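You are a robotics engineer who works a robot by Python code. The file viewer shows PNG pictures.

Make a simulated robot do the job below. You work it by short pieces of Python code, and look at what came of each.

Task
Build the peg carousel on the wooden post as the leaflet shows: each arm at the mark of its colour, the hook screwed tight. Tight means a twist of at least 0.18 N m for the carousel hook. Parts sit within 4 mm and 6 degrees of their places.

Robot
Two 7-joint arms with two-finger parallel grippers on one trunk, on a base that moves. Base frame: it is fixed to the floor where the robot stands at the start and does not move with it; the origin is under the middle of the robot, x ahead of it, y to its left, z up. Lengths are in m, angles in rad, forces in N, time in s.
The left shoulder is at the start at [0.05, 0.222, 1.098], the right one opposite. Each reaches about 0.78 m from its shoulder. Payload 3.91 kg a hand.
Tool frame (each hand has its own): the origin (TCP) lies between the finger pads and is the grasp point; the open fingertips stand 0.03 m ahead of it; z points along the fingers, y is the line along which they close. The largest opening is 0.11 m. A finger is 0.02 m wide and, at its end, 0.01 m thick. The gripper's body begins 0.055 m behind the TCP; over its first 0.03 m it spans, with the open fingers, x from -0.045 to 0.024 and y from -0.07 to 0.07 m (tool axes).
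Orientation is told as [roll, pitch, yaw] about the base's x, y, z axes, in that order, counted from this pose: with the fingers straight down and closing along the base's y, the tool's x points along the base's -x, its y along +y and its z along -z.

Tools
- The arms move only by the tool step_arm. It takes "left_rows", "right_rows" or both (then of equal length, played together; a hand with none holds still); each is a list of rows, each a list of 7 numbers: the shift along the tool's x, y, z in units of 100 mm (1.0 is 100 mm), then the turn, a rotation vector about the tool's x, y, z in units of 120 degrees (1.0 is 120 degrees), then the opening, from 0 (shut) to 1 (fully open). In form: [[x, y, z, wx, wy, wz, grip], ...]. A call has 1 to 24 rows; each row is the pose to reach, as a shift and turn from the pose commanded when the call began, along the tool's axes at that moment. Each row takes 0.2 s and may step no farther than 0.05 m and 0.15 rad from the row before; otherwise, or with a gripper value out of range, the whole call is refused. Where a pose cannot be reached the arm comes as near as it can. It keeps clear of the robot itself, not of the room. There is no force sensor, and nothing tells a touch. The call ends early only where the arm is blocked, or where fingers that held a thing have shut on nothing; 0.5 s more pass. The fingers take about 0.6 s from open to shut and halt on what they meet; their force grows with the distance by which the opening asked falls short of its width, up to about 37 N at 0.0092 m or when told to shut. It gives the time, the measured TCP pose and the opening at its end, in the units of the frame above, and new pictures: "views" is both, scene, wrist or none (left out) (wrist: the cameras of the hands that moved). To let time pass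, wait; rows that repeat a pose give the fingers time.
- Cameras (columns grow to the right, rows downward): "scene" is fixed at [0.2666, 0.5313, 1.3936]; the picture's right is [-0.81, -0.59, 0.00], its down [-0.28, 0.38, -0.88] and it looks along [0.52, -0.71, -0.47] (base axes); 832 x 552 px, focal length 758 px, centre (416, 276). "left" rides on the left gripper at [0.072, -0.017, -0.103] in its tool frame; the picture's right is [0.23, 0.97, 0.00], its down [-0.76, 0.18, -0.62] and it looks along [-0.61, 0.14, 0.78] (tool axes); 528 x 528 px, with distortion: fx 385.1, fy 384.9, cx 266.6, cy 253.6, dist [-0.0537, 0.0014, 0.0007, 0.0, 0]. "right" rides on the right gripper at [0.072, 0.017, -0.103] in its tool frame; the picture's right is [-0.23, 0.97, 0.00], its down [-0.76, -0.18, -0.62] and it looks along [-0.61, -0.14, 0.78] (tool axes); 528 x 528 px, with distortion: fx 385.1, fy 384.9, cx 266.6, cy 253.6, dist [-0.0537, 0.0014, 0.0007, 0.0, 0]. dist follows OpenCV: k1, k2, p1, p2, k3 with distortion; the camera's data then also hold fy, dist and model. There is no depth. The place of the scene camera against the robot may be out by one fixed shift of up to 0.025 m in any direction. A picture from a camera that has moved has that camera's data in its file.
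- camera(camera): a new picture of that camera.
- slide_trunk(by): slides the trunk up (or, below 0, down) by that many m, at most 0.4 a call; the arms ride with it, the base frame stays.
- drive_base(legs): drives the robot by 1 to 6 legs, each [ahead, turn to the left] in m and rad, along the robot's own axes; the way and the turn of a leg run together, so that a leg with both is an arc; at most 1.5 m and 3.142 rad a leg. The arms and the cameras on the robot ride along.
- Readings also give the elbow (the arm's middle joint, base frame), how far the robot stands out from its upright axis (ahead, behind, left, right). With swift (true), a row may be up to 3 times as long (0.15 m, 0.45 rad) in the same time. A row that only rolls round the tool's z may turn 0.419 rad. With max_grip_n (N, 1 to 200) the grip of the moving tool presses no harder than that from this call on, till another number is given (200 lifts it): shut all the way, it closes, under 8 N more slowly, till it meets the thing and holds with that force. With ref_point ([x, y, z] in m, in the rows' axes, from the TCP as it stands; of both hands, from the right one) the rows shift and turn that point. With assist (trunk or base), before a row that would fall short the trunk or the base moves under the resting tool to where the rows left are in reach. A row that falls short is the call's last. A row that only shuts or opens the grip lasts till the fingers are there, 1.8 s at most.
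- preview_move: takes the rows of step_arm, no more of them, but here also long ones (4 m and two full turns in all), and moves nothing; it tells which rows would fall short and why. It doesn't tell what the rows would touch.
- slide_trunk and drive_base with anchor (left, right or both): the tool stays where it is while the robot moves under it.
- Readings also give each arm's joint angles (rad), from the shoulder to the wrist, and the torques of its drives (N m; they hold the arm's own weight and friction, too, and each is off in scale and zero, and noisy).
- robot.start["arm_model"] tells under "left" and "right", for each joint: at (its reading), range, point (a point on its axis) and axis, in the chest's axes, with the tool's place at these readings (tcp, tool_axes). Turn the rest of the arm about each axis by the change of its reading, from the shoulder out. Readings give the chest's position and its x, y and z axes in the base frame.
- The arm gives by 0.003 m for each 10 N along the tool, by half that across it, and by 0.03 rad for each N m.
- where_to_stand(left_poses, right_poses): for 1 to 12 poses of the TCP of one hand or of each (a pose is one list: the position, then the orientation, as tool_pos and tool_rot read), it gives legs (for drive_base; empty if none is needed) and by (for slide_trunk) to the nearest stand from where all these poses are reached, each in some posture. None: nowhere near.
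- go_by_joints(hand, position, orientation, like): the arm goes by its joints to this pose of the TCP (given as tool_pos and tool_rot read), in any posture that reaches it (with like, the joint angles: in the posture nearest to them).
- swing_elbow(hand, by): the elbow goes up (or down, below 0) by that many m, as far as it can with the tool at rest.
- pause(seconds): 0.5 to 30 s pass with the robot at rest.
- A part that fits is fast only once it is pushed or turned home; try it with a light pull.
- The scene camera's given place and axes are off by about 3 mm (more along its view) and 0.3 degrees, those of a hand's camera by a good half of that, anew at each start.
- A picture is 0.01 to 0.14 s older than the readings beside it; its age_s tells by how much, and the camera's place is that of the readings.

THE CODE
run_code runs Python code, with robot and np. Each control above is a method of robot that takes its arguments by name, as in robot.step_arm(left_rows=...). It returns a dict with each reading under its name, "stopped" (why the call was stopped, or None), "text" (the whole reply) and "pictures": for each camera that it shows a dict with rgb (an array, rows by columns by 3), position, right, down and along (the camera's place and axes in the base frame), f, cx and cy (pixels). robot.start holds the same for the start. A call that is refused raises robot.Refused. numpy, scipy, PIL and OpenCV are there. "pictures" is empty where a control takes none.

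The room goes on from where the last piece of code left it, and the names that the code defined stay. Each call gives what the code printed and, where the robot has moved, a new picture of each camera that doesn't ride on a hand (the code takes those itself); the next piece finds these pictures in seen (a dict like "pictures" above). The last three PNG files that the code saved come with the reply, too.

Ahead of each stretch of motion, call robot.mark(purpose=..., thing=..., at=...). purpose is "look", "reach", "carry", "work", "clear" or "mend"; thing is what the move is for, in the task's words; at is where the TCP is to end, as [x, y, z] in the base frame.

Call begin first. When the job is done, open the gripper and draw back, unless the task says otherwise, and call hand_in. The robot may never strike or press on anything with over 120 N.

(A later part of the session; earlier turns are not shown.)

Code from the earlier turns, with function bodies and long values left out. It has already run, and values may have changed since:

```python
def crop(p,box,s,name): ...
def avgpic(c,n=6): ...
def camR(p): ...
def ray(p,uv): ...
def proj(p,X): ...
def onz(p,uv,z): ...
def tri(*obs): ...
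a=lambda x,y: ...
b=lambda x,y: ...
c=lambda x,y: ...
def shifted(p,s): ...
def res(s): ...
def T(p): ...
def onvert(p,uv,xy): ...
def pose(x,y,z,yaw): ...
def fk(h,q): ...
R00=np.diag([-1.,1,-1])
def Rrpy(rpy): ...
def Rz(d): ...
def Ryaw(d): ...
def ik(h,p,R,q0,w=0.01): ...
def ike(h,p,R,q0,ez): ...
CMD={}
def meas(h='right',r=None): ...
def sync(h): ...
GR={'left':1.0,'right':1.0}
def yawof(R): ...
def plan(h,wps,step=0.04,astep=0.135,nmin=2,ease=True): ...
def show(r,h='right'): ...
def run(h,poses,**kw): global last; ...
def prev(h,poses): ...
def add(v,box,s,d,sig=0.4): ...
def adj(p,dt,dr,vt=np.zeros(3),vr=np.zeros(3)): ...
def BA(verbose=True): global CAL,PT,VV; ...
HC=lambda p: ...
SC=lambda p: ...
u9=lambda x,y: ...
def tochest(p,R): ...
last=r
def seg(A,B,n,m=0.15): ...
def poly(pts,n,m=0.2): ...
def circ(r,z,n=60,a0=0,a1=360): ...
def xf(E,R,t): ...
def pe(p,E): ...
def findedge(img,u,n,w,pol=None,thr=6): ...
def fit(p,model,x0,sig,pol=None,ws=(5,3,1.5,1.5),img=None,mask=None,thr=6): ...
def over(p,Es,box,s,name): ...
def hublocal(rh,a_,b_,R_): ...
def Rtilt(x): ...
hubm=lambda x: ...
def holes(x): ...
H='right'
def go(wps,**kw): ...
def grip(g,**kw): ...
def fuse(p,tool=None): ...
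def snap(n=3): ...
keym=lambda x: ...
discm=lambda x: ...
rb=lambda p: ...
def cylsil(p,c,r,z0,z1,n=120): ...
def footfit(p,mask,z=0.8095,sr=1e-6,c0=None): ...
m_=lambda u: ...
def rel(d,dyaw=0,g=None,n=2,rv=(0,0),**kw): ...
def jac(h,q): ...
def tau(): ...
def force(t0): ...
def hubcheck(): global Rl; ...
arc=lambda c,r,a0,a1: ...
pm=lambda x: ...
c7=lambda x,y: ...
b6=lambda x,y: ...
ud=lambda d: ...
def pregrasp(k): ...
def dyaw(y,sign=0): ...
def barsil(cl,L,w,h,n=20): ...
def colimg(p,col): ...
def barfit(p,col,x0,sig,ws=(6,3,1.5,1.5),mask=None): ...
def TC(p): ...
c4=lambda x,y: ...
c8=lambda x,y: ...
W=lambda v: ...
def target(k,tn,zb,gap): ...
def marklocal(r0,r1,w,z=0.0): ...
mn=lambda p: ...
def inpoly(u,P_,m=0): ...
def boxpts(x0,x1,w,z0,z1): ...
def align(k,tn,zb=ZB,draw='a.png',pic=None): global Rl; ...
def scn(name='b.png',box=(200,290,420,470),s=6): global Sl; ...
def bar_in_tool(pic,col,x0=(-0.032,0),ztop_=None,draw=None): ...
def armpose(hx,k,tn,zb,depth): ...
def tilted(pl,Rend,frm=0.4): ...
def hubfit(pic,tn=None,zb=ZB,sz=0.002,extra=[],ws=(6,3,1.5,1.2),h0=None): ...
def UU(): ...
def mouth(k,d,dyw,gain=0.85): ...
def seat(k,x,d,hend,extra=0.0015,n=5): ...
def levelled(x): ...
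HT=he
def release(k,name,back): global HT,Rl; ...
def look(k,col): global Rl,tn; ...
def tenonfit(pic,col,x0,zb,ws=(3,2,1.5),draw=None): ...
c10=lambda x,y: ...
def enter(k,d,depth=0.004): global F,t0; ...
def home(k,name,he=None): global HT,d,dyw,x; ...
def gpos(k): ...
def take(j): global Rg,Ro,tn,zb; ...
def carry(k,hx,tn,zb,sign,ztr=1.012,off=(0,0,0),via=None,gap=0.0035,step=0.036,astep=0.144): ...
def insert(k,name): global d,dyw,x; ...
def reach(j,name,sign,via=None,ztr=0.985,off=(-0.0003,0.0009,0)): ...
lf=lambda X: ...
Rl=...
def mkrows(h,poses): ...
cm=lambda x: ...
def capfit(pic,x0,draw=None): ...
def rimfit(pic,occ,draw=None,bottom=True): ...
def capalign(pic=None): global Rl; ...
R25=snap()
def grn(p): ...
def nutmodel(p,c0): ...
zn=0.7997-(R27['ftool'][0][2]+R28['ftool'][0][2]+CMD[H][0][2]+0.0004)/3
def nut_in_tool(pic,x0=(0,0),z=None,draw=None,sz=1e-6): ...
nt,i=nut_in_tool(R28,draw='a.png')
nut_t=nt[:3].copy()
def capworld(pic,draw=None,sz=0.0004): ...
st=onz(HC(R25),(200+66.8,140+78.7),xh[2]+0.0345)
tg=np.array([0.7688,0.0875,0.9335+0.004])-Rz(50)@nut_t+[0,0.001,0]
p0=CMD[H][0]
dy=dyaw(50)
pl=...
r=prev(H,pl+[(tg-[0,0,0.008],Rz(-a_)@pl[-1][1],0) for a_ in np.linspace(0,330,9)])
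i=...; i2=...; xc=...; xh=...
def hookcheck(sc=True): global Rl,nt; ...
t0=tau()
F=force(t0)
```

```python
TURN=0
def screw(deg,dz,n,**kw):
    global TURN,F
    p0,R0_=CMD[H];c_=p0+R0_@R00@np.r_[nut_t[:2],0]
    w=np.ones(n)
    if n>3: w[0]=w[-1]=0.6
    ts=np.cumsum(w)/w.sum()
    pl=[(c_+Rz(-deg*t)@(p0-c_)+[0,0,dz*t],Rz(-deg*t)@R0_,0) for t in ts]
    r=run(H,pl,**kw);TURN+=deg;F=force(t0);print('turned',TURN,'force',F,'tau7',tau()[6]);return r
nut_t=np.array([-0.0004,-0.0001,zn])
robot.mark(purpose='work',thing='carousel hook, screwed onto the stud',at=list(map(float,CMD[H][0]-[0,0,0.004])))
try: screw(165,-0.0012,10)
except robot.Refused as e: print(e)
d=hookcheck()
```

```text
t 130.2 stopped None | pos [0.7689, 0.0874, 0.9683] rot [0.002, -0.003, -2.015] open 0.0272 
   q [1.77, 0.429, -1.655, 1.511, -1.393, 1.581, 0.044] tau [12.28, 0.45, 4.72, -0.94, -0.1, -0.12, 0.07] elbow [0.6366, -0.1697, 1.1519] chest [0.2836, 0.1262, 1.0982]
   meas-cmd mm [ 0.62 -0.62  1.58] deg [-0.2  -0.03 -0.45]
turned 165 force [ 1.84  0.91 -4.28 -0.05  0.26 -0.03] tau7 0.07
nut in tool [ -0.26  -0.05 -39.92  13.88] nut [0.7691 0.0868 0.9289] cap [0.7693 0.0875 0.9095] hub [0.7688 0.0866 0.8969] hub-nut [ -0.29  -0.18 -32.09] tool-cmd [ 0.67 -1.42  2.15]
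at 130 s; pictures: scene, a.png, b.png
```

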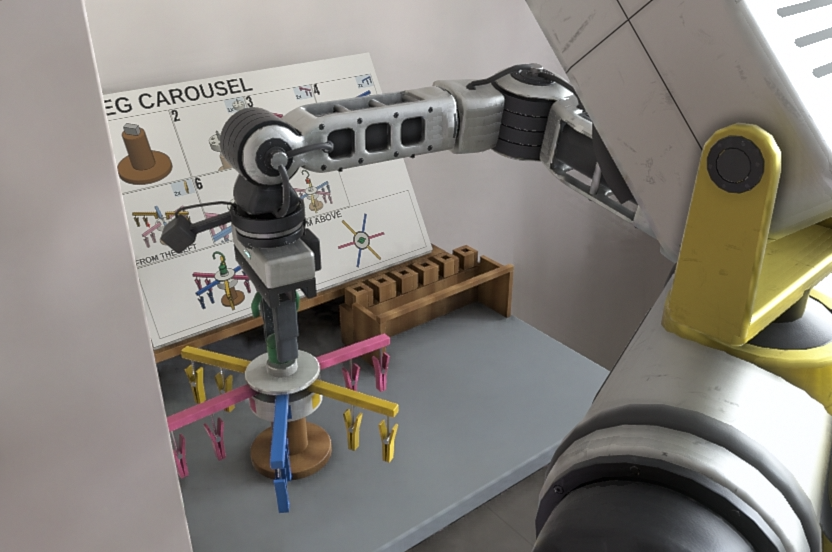

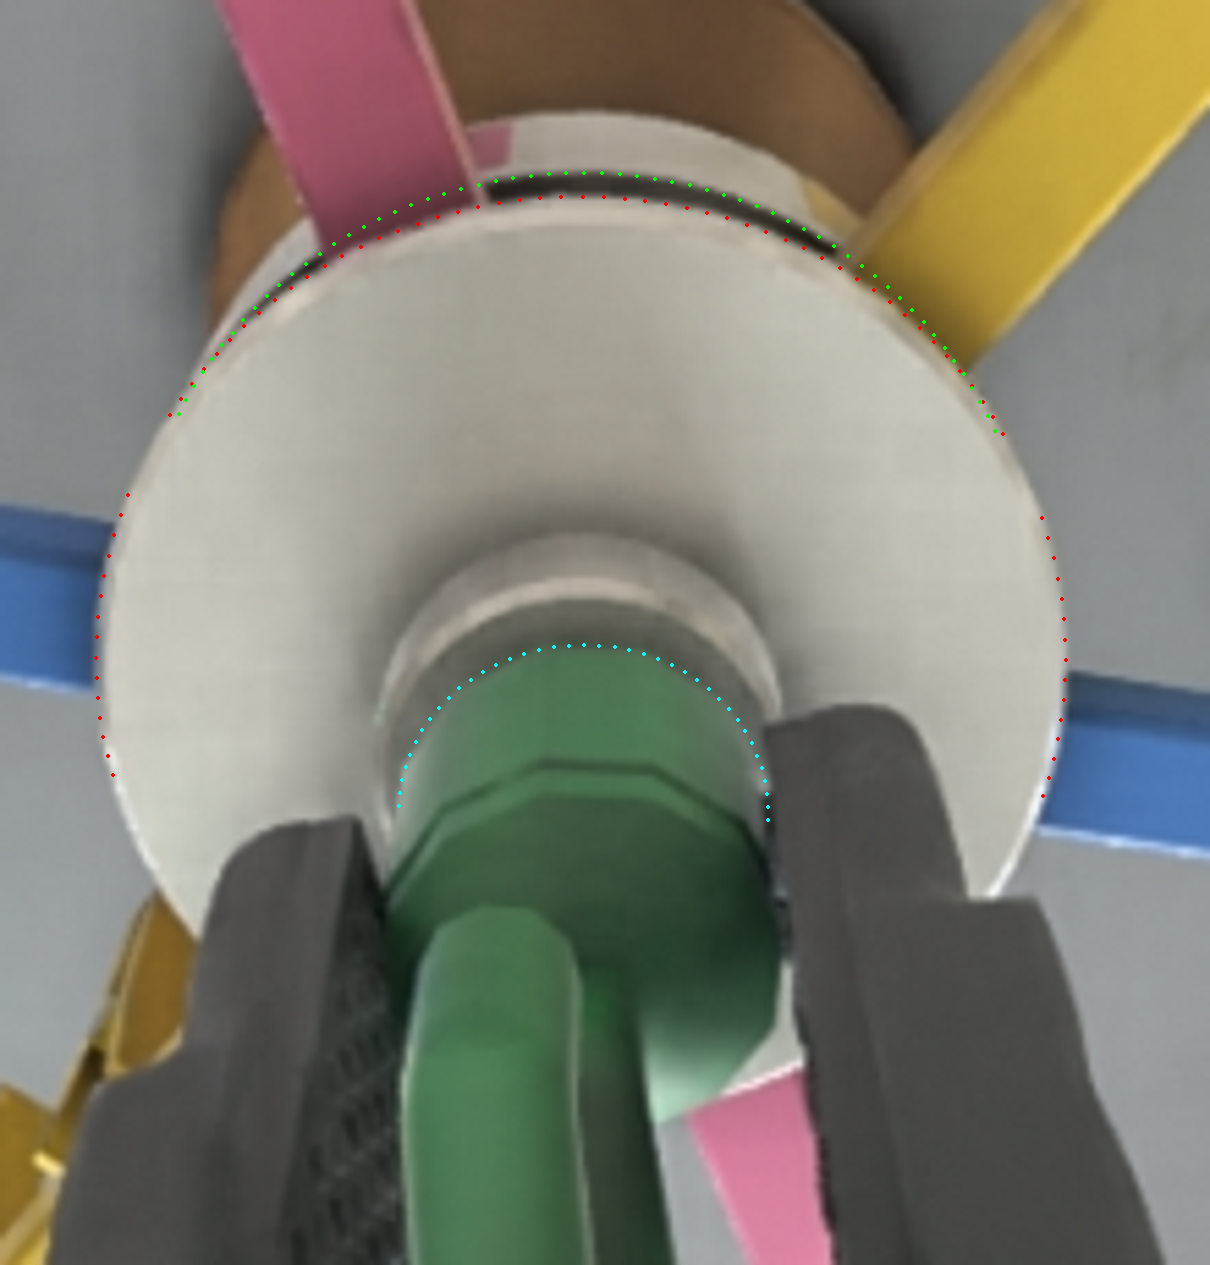

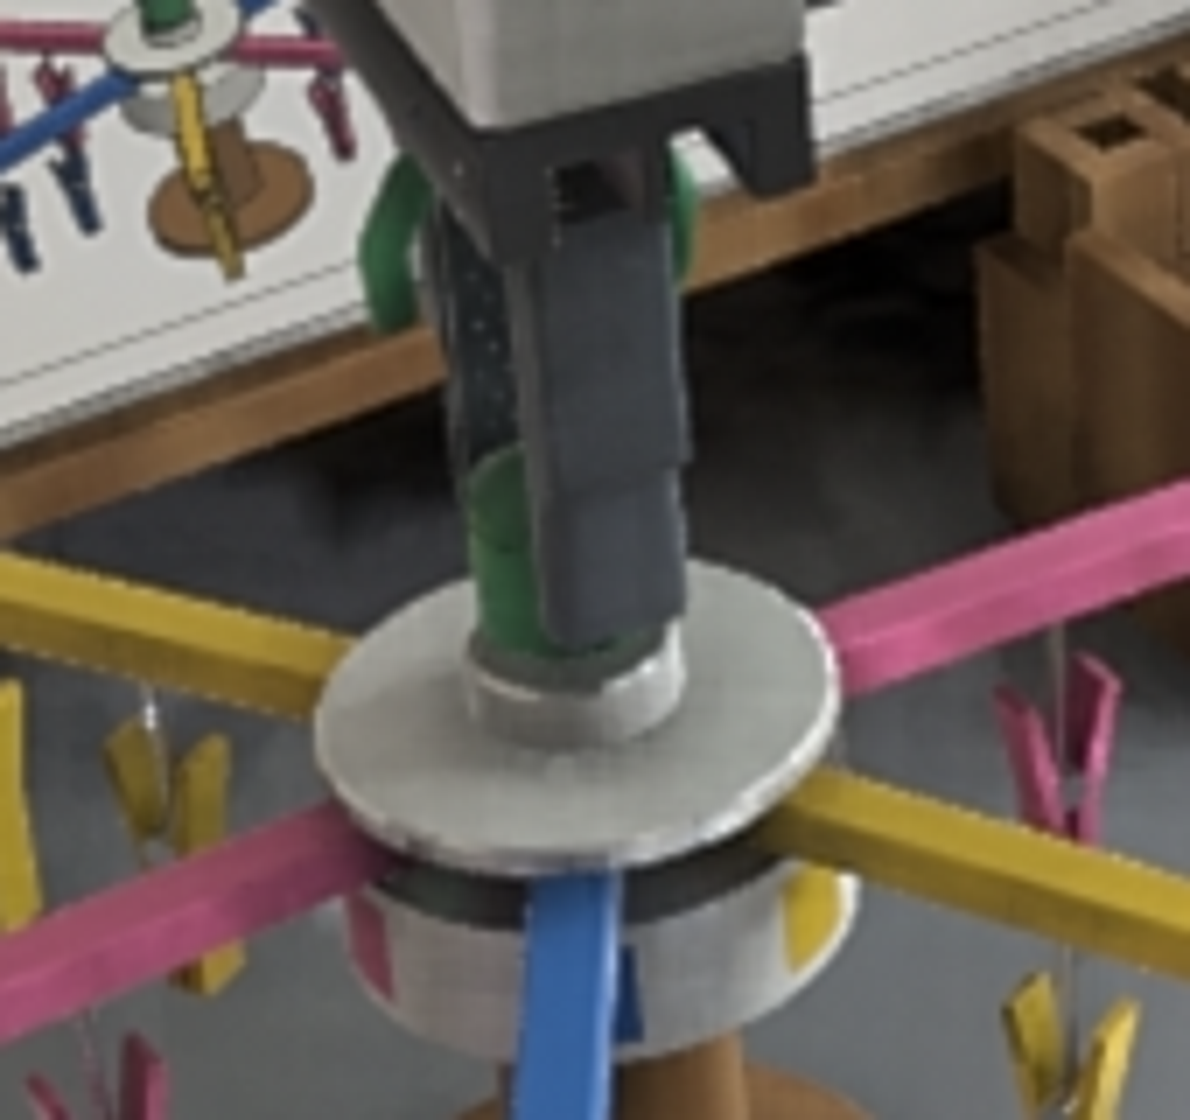

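```python
import inspect
print(CMD['right'], GR, TURN)
print(last['text'])
hookcheck()
```

```text
(array([0.7683, 0.088 , 0.9667]), array([[ 0.4226,  0.9063, -0.    ],
       [ 0.9063, -0.4226,  0.    ],
       [-0.    ,  0.    , -1.    ]])) {'left': np.float64(1.0), 'right': 0} 165
time_s: 130.2
left_tool_pos: [0.4671, 0.4057, 0.6804]
left_tool_rot: [0.001, 0.003, 0.446]
left_opening: 0.1099
left_joint angles: [-0.487, 0.627, -0.175, 2.281, 0.443, -1.623, 0.862]
left_joint torques: [1.06, 3.69, 1.21, 3.97, 0.21, -0.02, 0.05]
left_elbow: [0.1986, 0.5139, 0.8755]
right_tool_pos: [0.7689, 0.0874, 0.9683]
right_tool_rot: [0.002, -0.003, -2.015]
right_opening: 0.0272
right_joint angles: [1.77, 0.429, -1.655, 1.511, -1.393, 1.581, 0.044]
right_joint torques: [12.28, 0.45, 4.72, -0.94, -0.1, -0.12, 0.07]
right_elbow: [0.6366, -0.1697, 1.1519]
right joints allow a turn about the tool's z of: [2.967, -2.967]
trunk travel left (down, up): [-0.34, 0.142]
robot x, y, heading: [0.2851, 0.1273, 0.099]
stands out: [0.555, 0.293, 0.464, 0.391]
chest position: [0.2836, 0.1262, 1.0982]
chest axes: [[0.9954, 0.0955, 0.0004], [-0.0955, 0.9954, 0.0], [-0.0004, 0.0, 1.0]]
nut in tool [ -0.28  -0.07 -39.92  13.9 ] nut [0.7691 0.0868 0.9289] cap [0.7693 0.0875 0.9095] hub [0.7688 0.0866 0.8968] hub-nut [ -0.3   -0.21 -32.16] tool-cmd [ 0.67 -1.42  2.15]
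at 130 s; pictures: a.png, b.png
```

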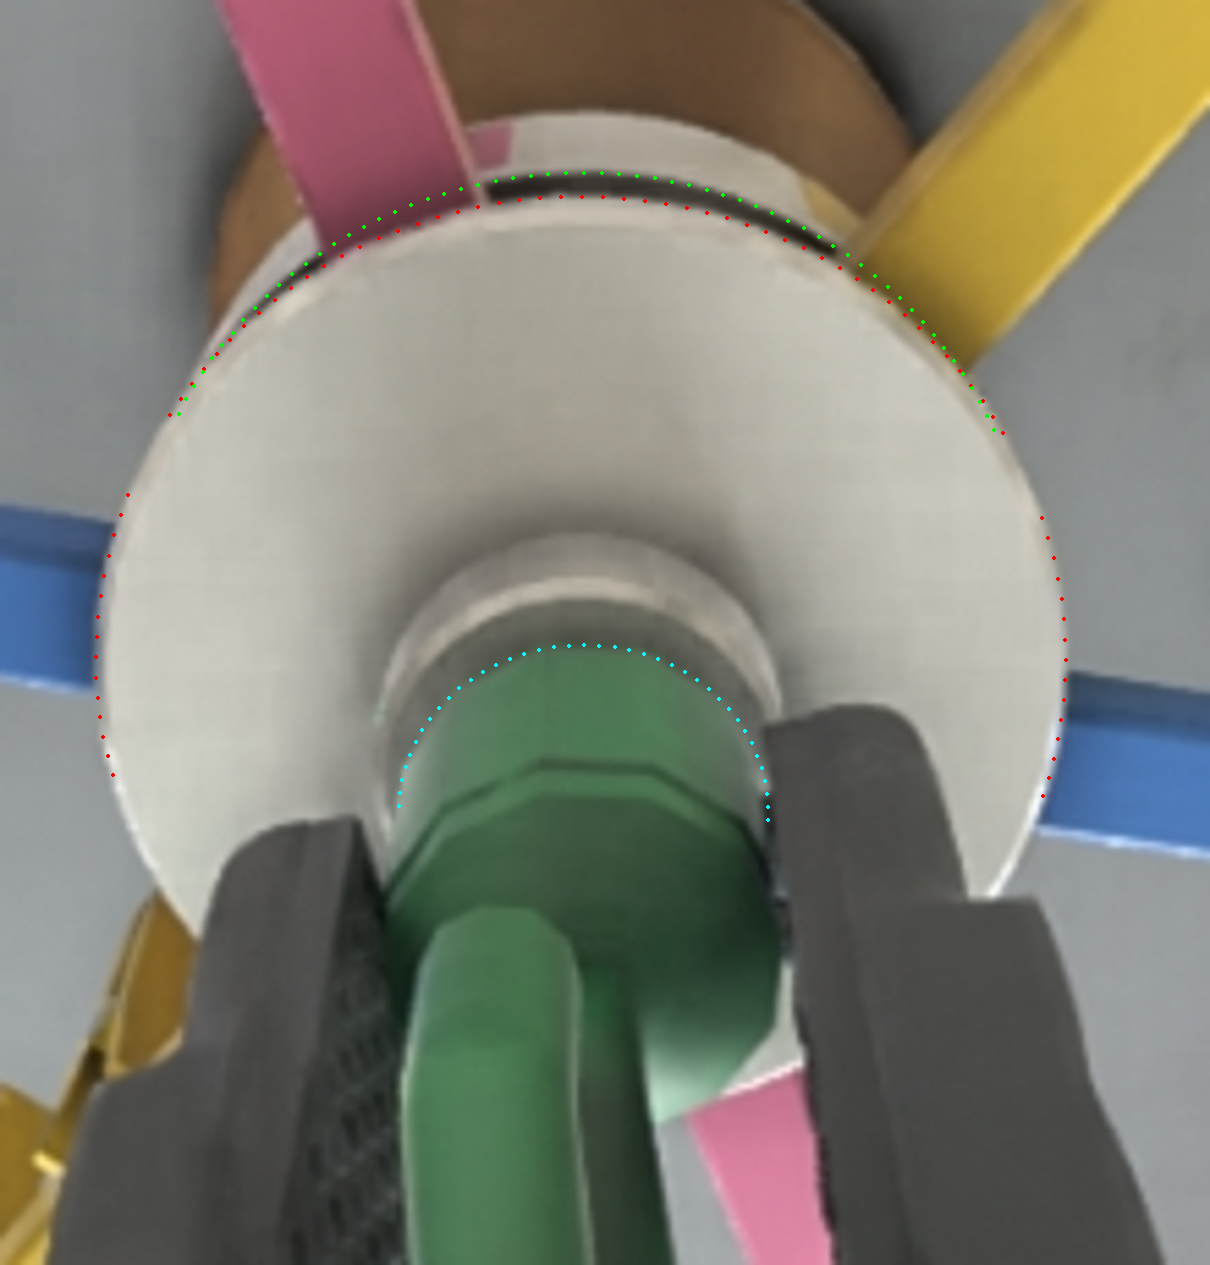

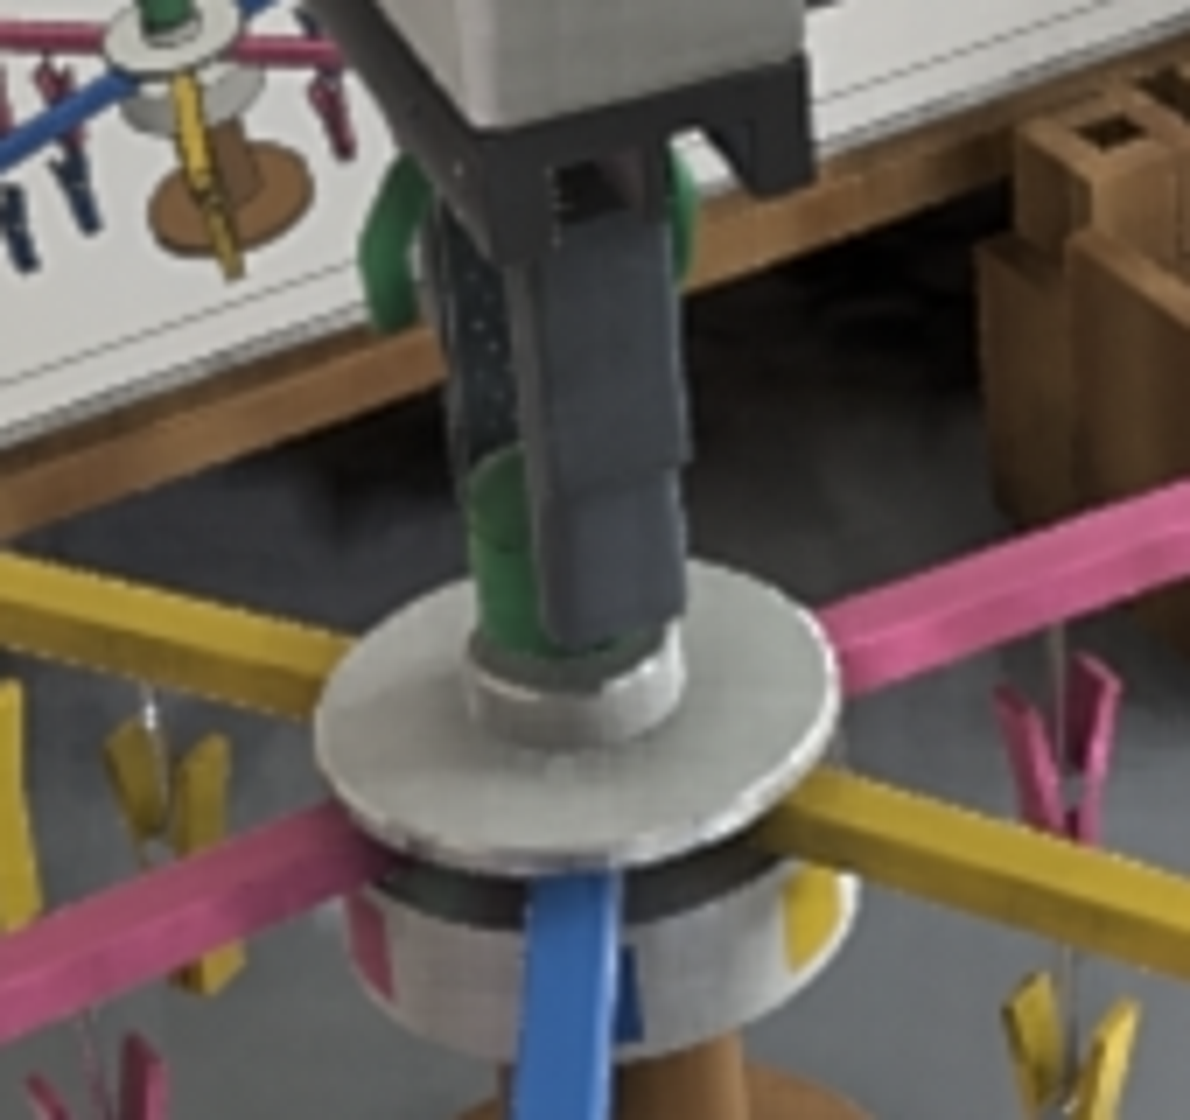

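```python
robot.mark(purpose='work',thing='carousel hook, screwed onto the stud',at=[0.7688,0.0873,0.966])
r=screw(165,-0.0009,10)
print(last['right_joint angles'],last["right joints allow a turn about the tool's z of"] if "right joints allow a turn about the tool's z of" in last else '')
hookcheck()
```

```text
t 132.5 stopped None | pos [0.7688, 0.0882, 0.9677] rot [-0.001, -0.004, 1.396] open 0.0272 
   q [1.902, 0.405, -1.845, 1.508, -1.255, 1.454, 2.883] tau [11.97, -0.24, 4.02, -1.84, 0.01, 0.11, 0.03] elbow [0.6301, -0.1638, 1.1844] chest [0.2836, 0.1263, 1.098]
   meas-cmd mm [ 0.47 -0.64  1.88] deg [ 0.22 -0.1  -0.02]
turned 330 force [ 5.93  2.2  -4.81 -0.46  1.13  0.  ] tau7 0.03
[1.902, 0.405, -1.845, 1.508, -1.255, 1.454, 2.883] [0.175, -5.934]
nut in tool [ -0.5    0.14 -39.92  13.71] nut [0.7682 0.0874 0.928 ] cap [0.7686 0.0879 0.9092] hub [0.7685 0.0874 0.8982] hub-nut [  0.28   0.   -29.77] tool-cmd [ 0.06 -1.05  2.09]
at 132 s; pictures: scene, a.png, b.png
```

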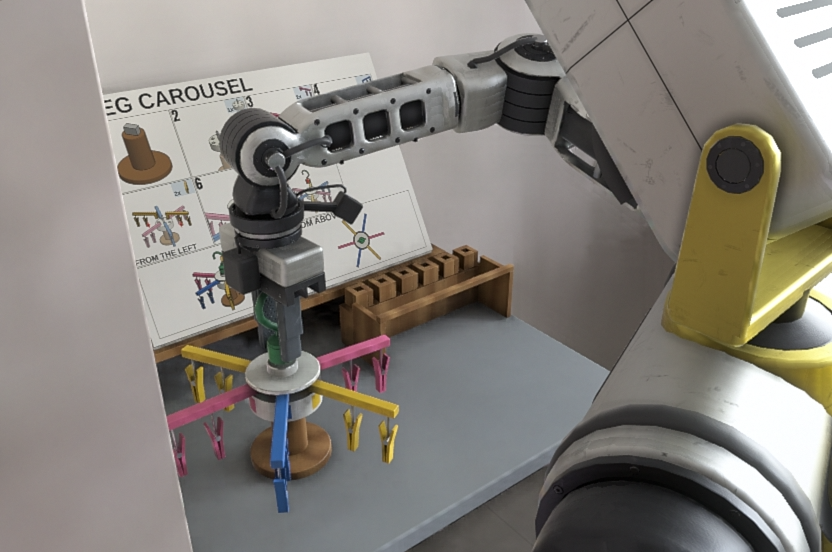

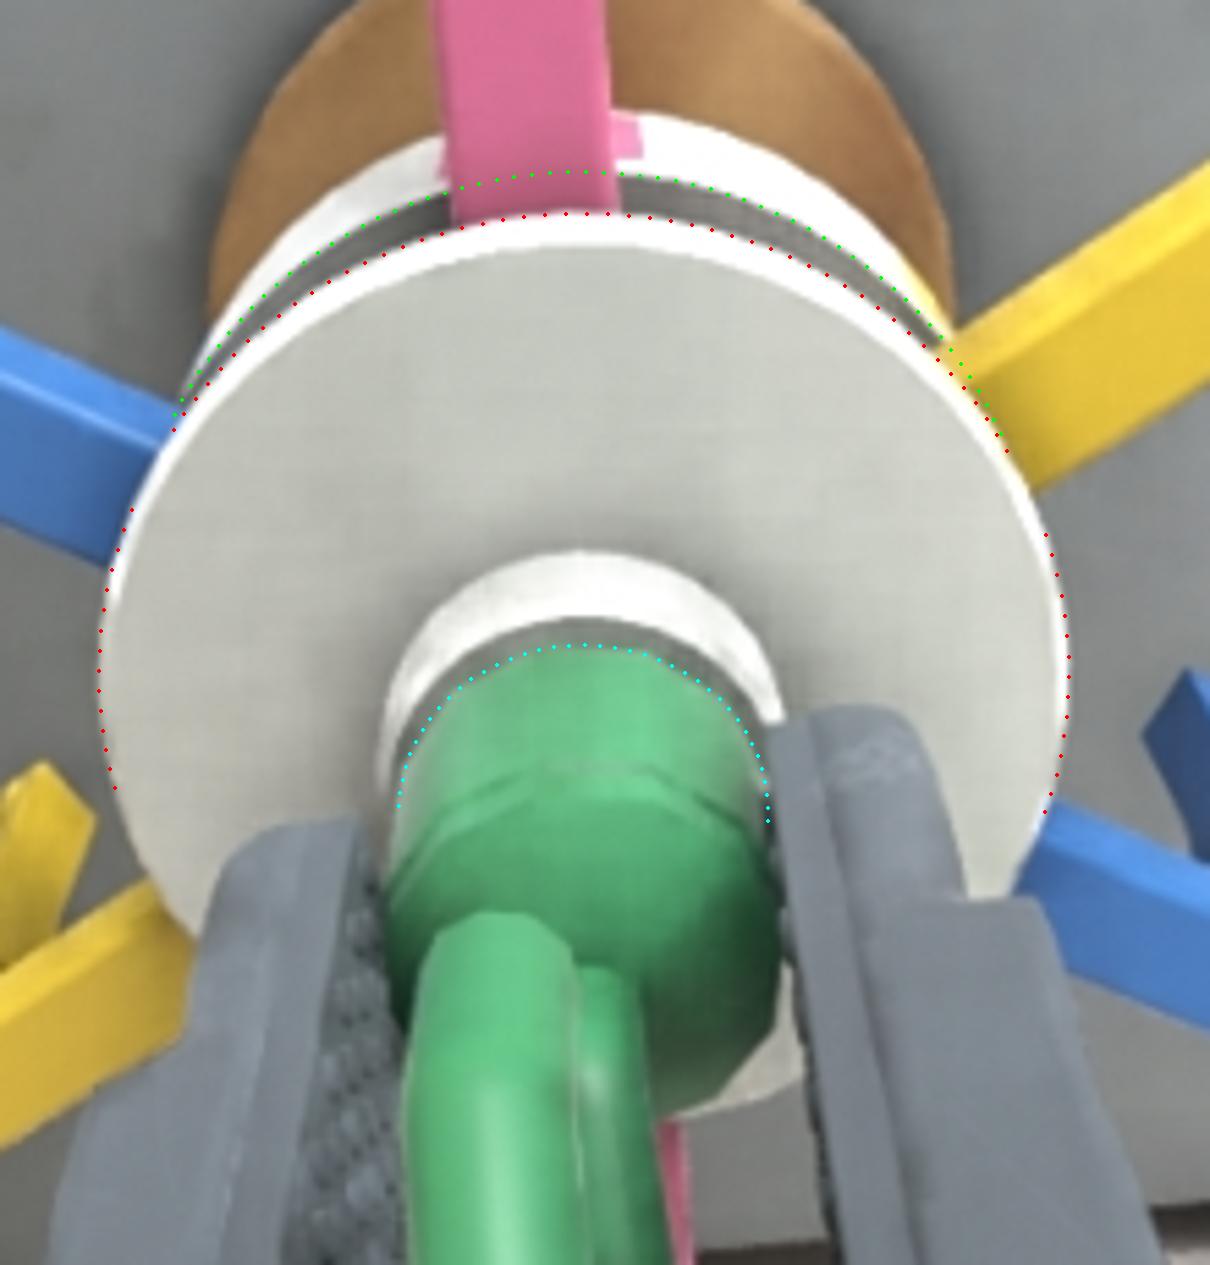

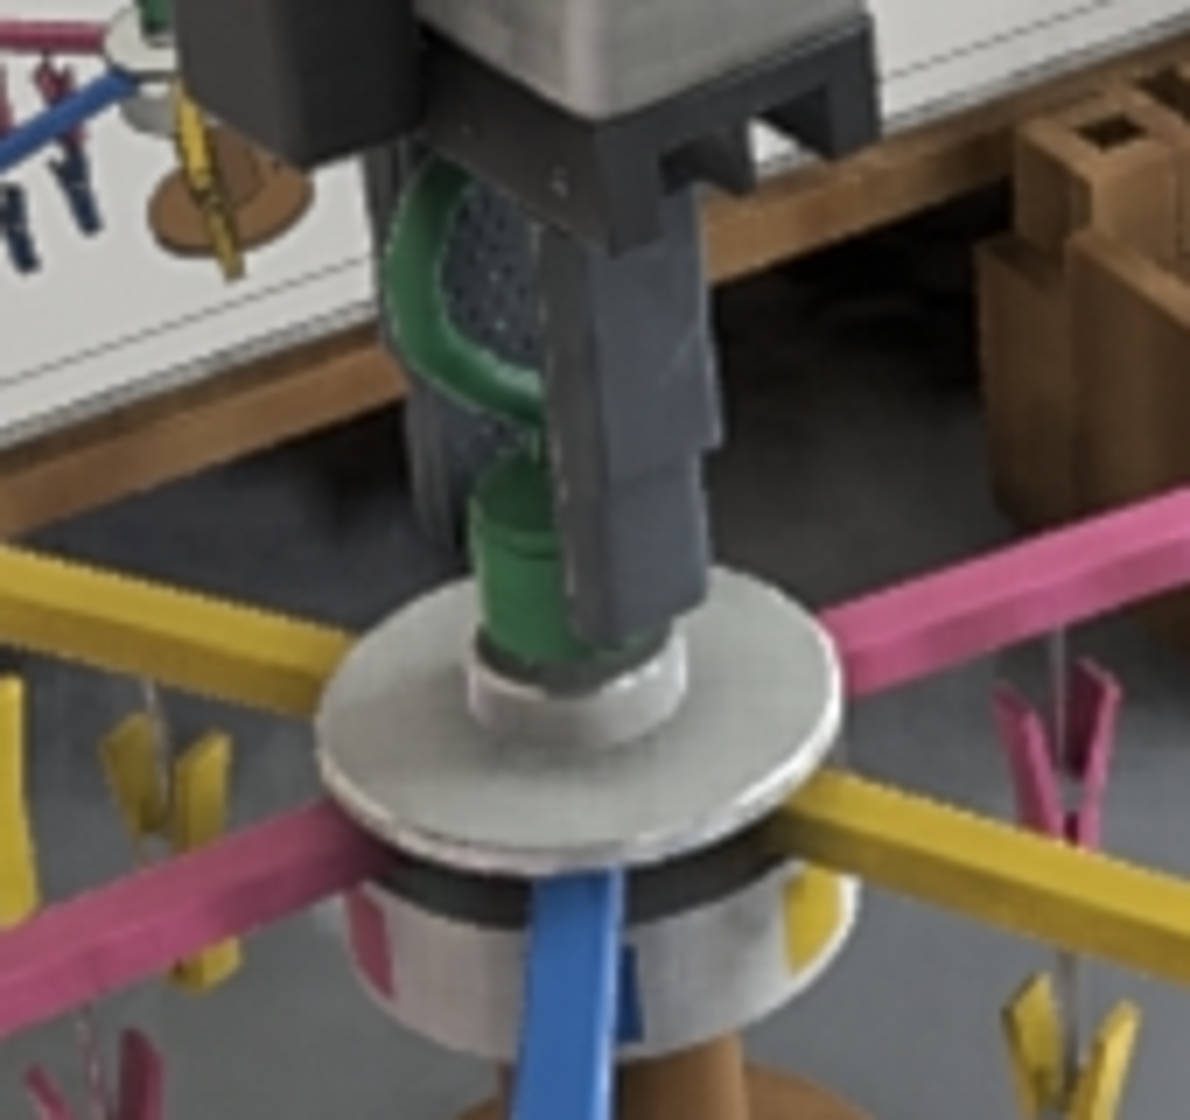

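```python
S330=avgpic('scene',4)
robot.mark(purpose='reach',thing='carousel hook, new grip for the next turn',at=[0.7686,0.0878,0.968])
def windback(deg,dz=0.002,g=0.66,xy=None):
    p0,R0_=CMD[H]
    p1=p0+[0,0,dz]
    if xy is not None: p1[:2]=xy
    n=int(np.ceil(np.radians(deg)/0.41+0.9))
    w=np.ones(n);w[0]=w[-1]=0.55;ts=np.cumsum(w)/w.sum()
    return [(p1,R0_,0),(p1,R0_,g)]+[(p1,Rz(deg*t)@R0_,g) for t in ts]
print(CMD[H][0])
pl=windback(336)
r=prev(H,pl)
```

```text
[0.7683 0.0888 0.9658]
18 every row is in reach
at 132 s; pictures: scene
```

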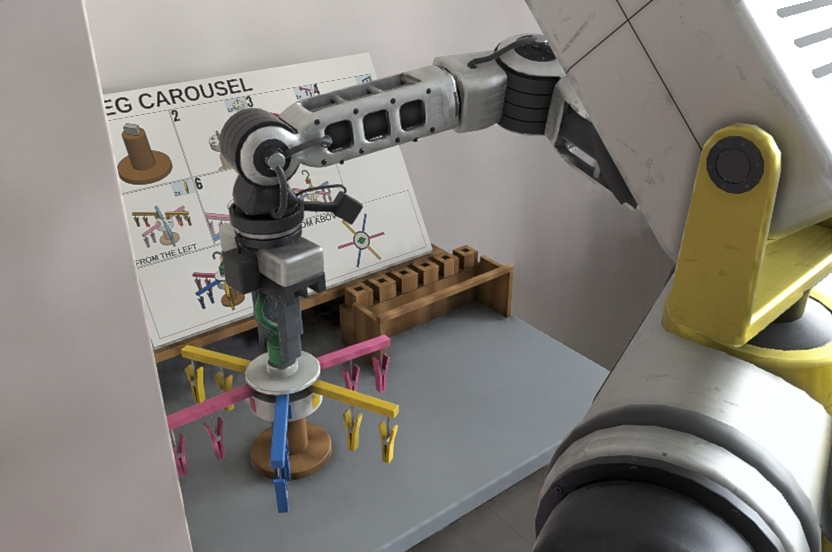

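```python
pl=windback(336,xy=(0.7684,0.0884))
r=run(H,pl)
print(last["right joints allow a turn about the tool's z of"], yawof(CMD[H][1]))
Ro=snap();crop(Ro,(130,20,430,360),3,'a.png');scn(box=(200,250,370,430),s=6)
```

```text
t 136.7 stopped None | pos [0.7689, 0.0886, 0.968] rot [-0.003, -0.002, 0.982] open 0.0727 
   q [1.698, 0.429, -1.55, 1.51, -1.464, 1.649, -2.941] tau [13.17, 0.19, 6.06, -0.81, 0.01, -0.01, 0.06] elbow [0.6445, -0.1716, 1.1339] chest [0.2835, 0.1258, 1.0966]
   meas-cmd mm [0.5  0.2  0.18] deg [-0.   -0.21  0.26]
[5.934, 0.0] 56.00000000000007
at 137 s; pictures: scene, a.png, b.png
```

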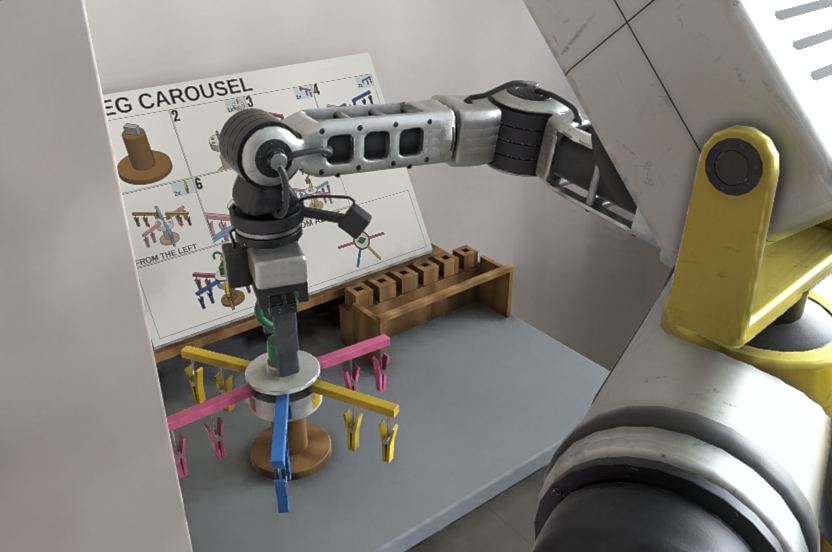

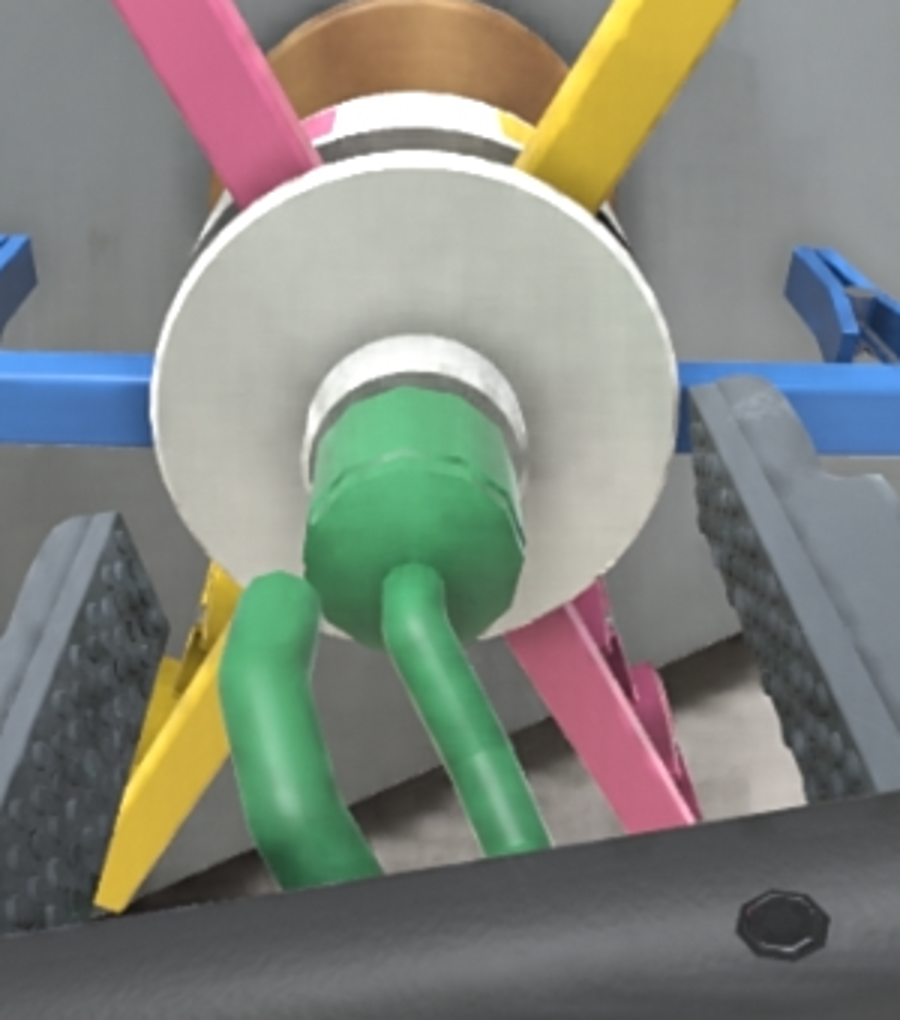

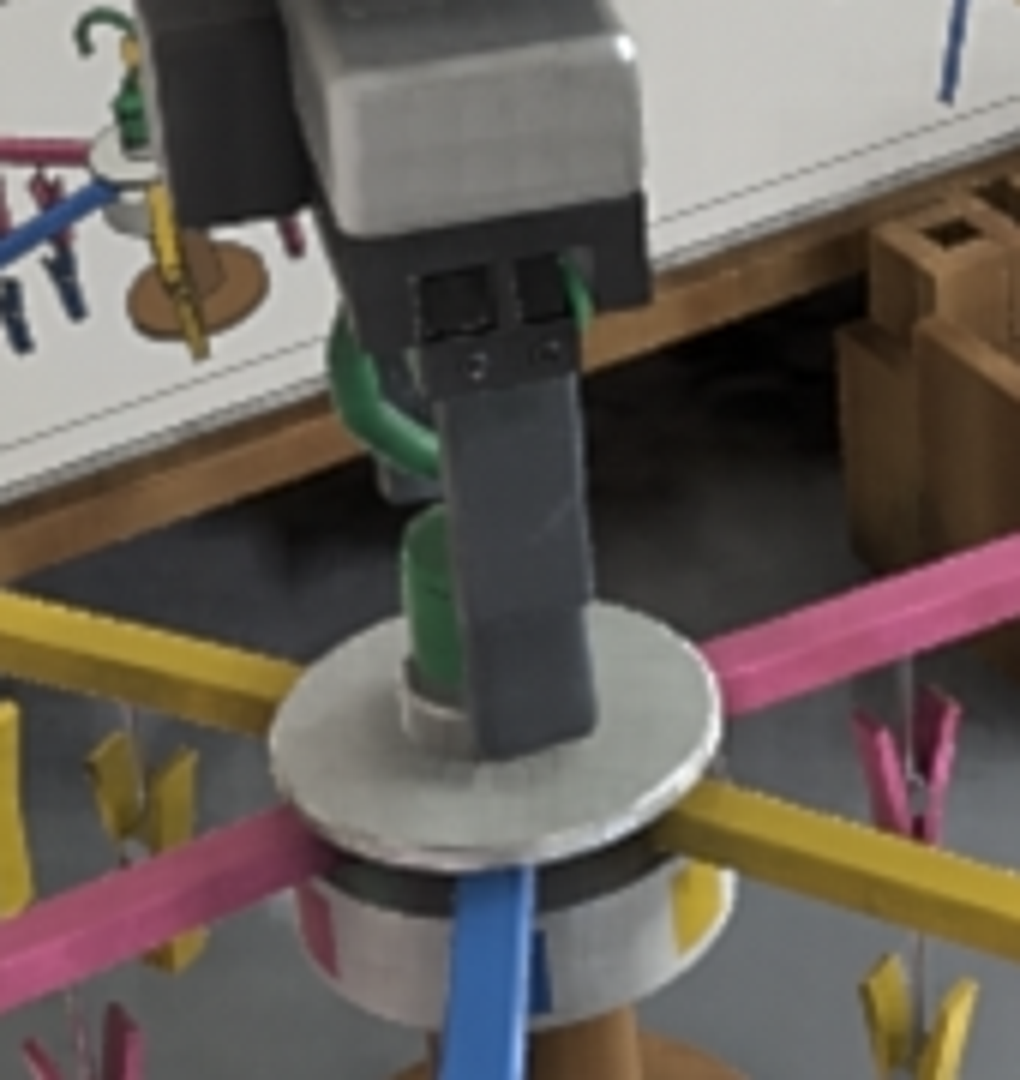

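```python
t0=tau().copy()
hookcheck(False)
```

```text
nut in tool [  0.34   0.46 -39.92  13.78] nut [0.7685 0.0884 0.9287] cap [0.7687 0.0888 0.9099] hub [0.7684 0.0883 0.8986] hub-nut [ -0.07  -0.15 -30.1 ] tool-cmd [ 0.16 -0.49  0.82]
at 137 s; pictures: a.png
```

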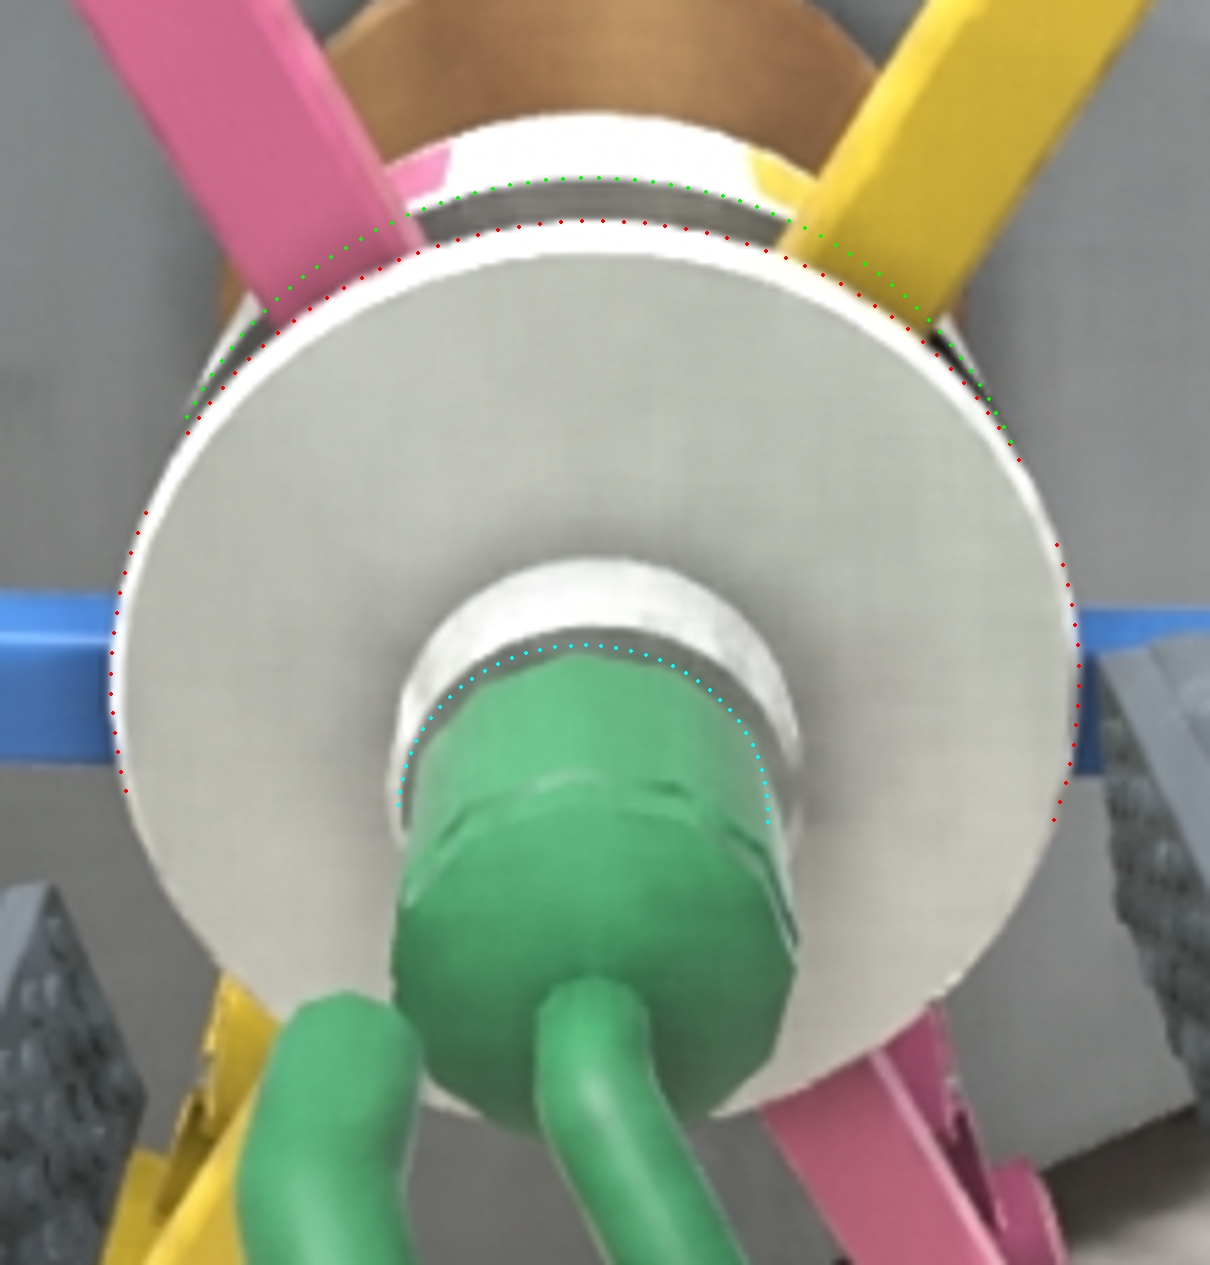

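```python
r=grip(0,max_grip_n=10)
robot.mark(purpose='work',thing='carousel hook, screwed onto the stud',at=[0.7686,0.0878,0.9665])
nut_t=np.array([0.0,0.0001,nut_t[2]])
r=screw(210,-0.0016,13)
hookcheck()
```

```text
t 140.0 stopped None | pos [0.7686, 0.0888, 0.9679] rot [-0.005, -0.001, 0.977] open 0.027 
   q [1.698, 0.429, -1.552, 1.51, -1.463, 1.649, -2.936] tau [13.62, 0.0, 6.17, -1.05, -0.04, 0.03, 0.0] elbow [0.6445, -0.1716, 1.1339] chest [0.2835, 0.1258, 1.0966]
   meas-cmd mm [0.2  0.4  0.08] deg [-0.11 -0.27 -0.02]
t 143.0 stopped None | pos [0.7676, 0.087, 0.967] rot [-0.002, 0.002, -2.692] open 0.027 
   q [1.784, 0.429, -1.679, 1.513, -1.377, 1.56, 0.719] tau [12.85, 0.32, 5.13, -0.94, 0.05, -0.14, 0.03] elbow [0.6384, -0.1692, 1.1567] chest [0.2841, 0.1261, 1.0994]
   meas-cmd mm [-0.67 -1.55  0.78] deg [ 0.15 -0.05 -0.24]
turned 540 force [ 0.85 -0.21 -2.22  0.11  0.11  0.03] tau7 0.03
nut in tool [  0.48  -0.26 -39.92  14.05] nut [0.7675 0.0872 0.9281] cap [0.7682 0.0877 0.9102] hub [0.7681 0.0872 0.8992] hub-nut [  0.55  -0.02 -28.89] tool-cmd [-0.26 -1.52  1.76]
at 143 s; pictures: scene, a.png, b.png
```

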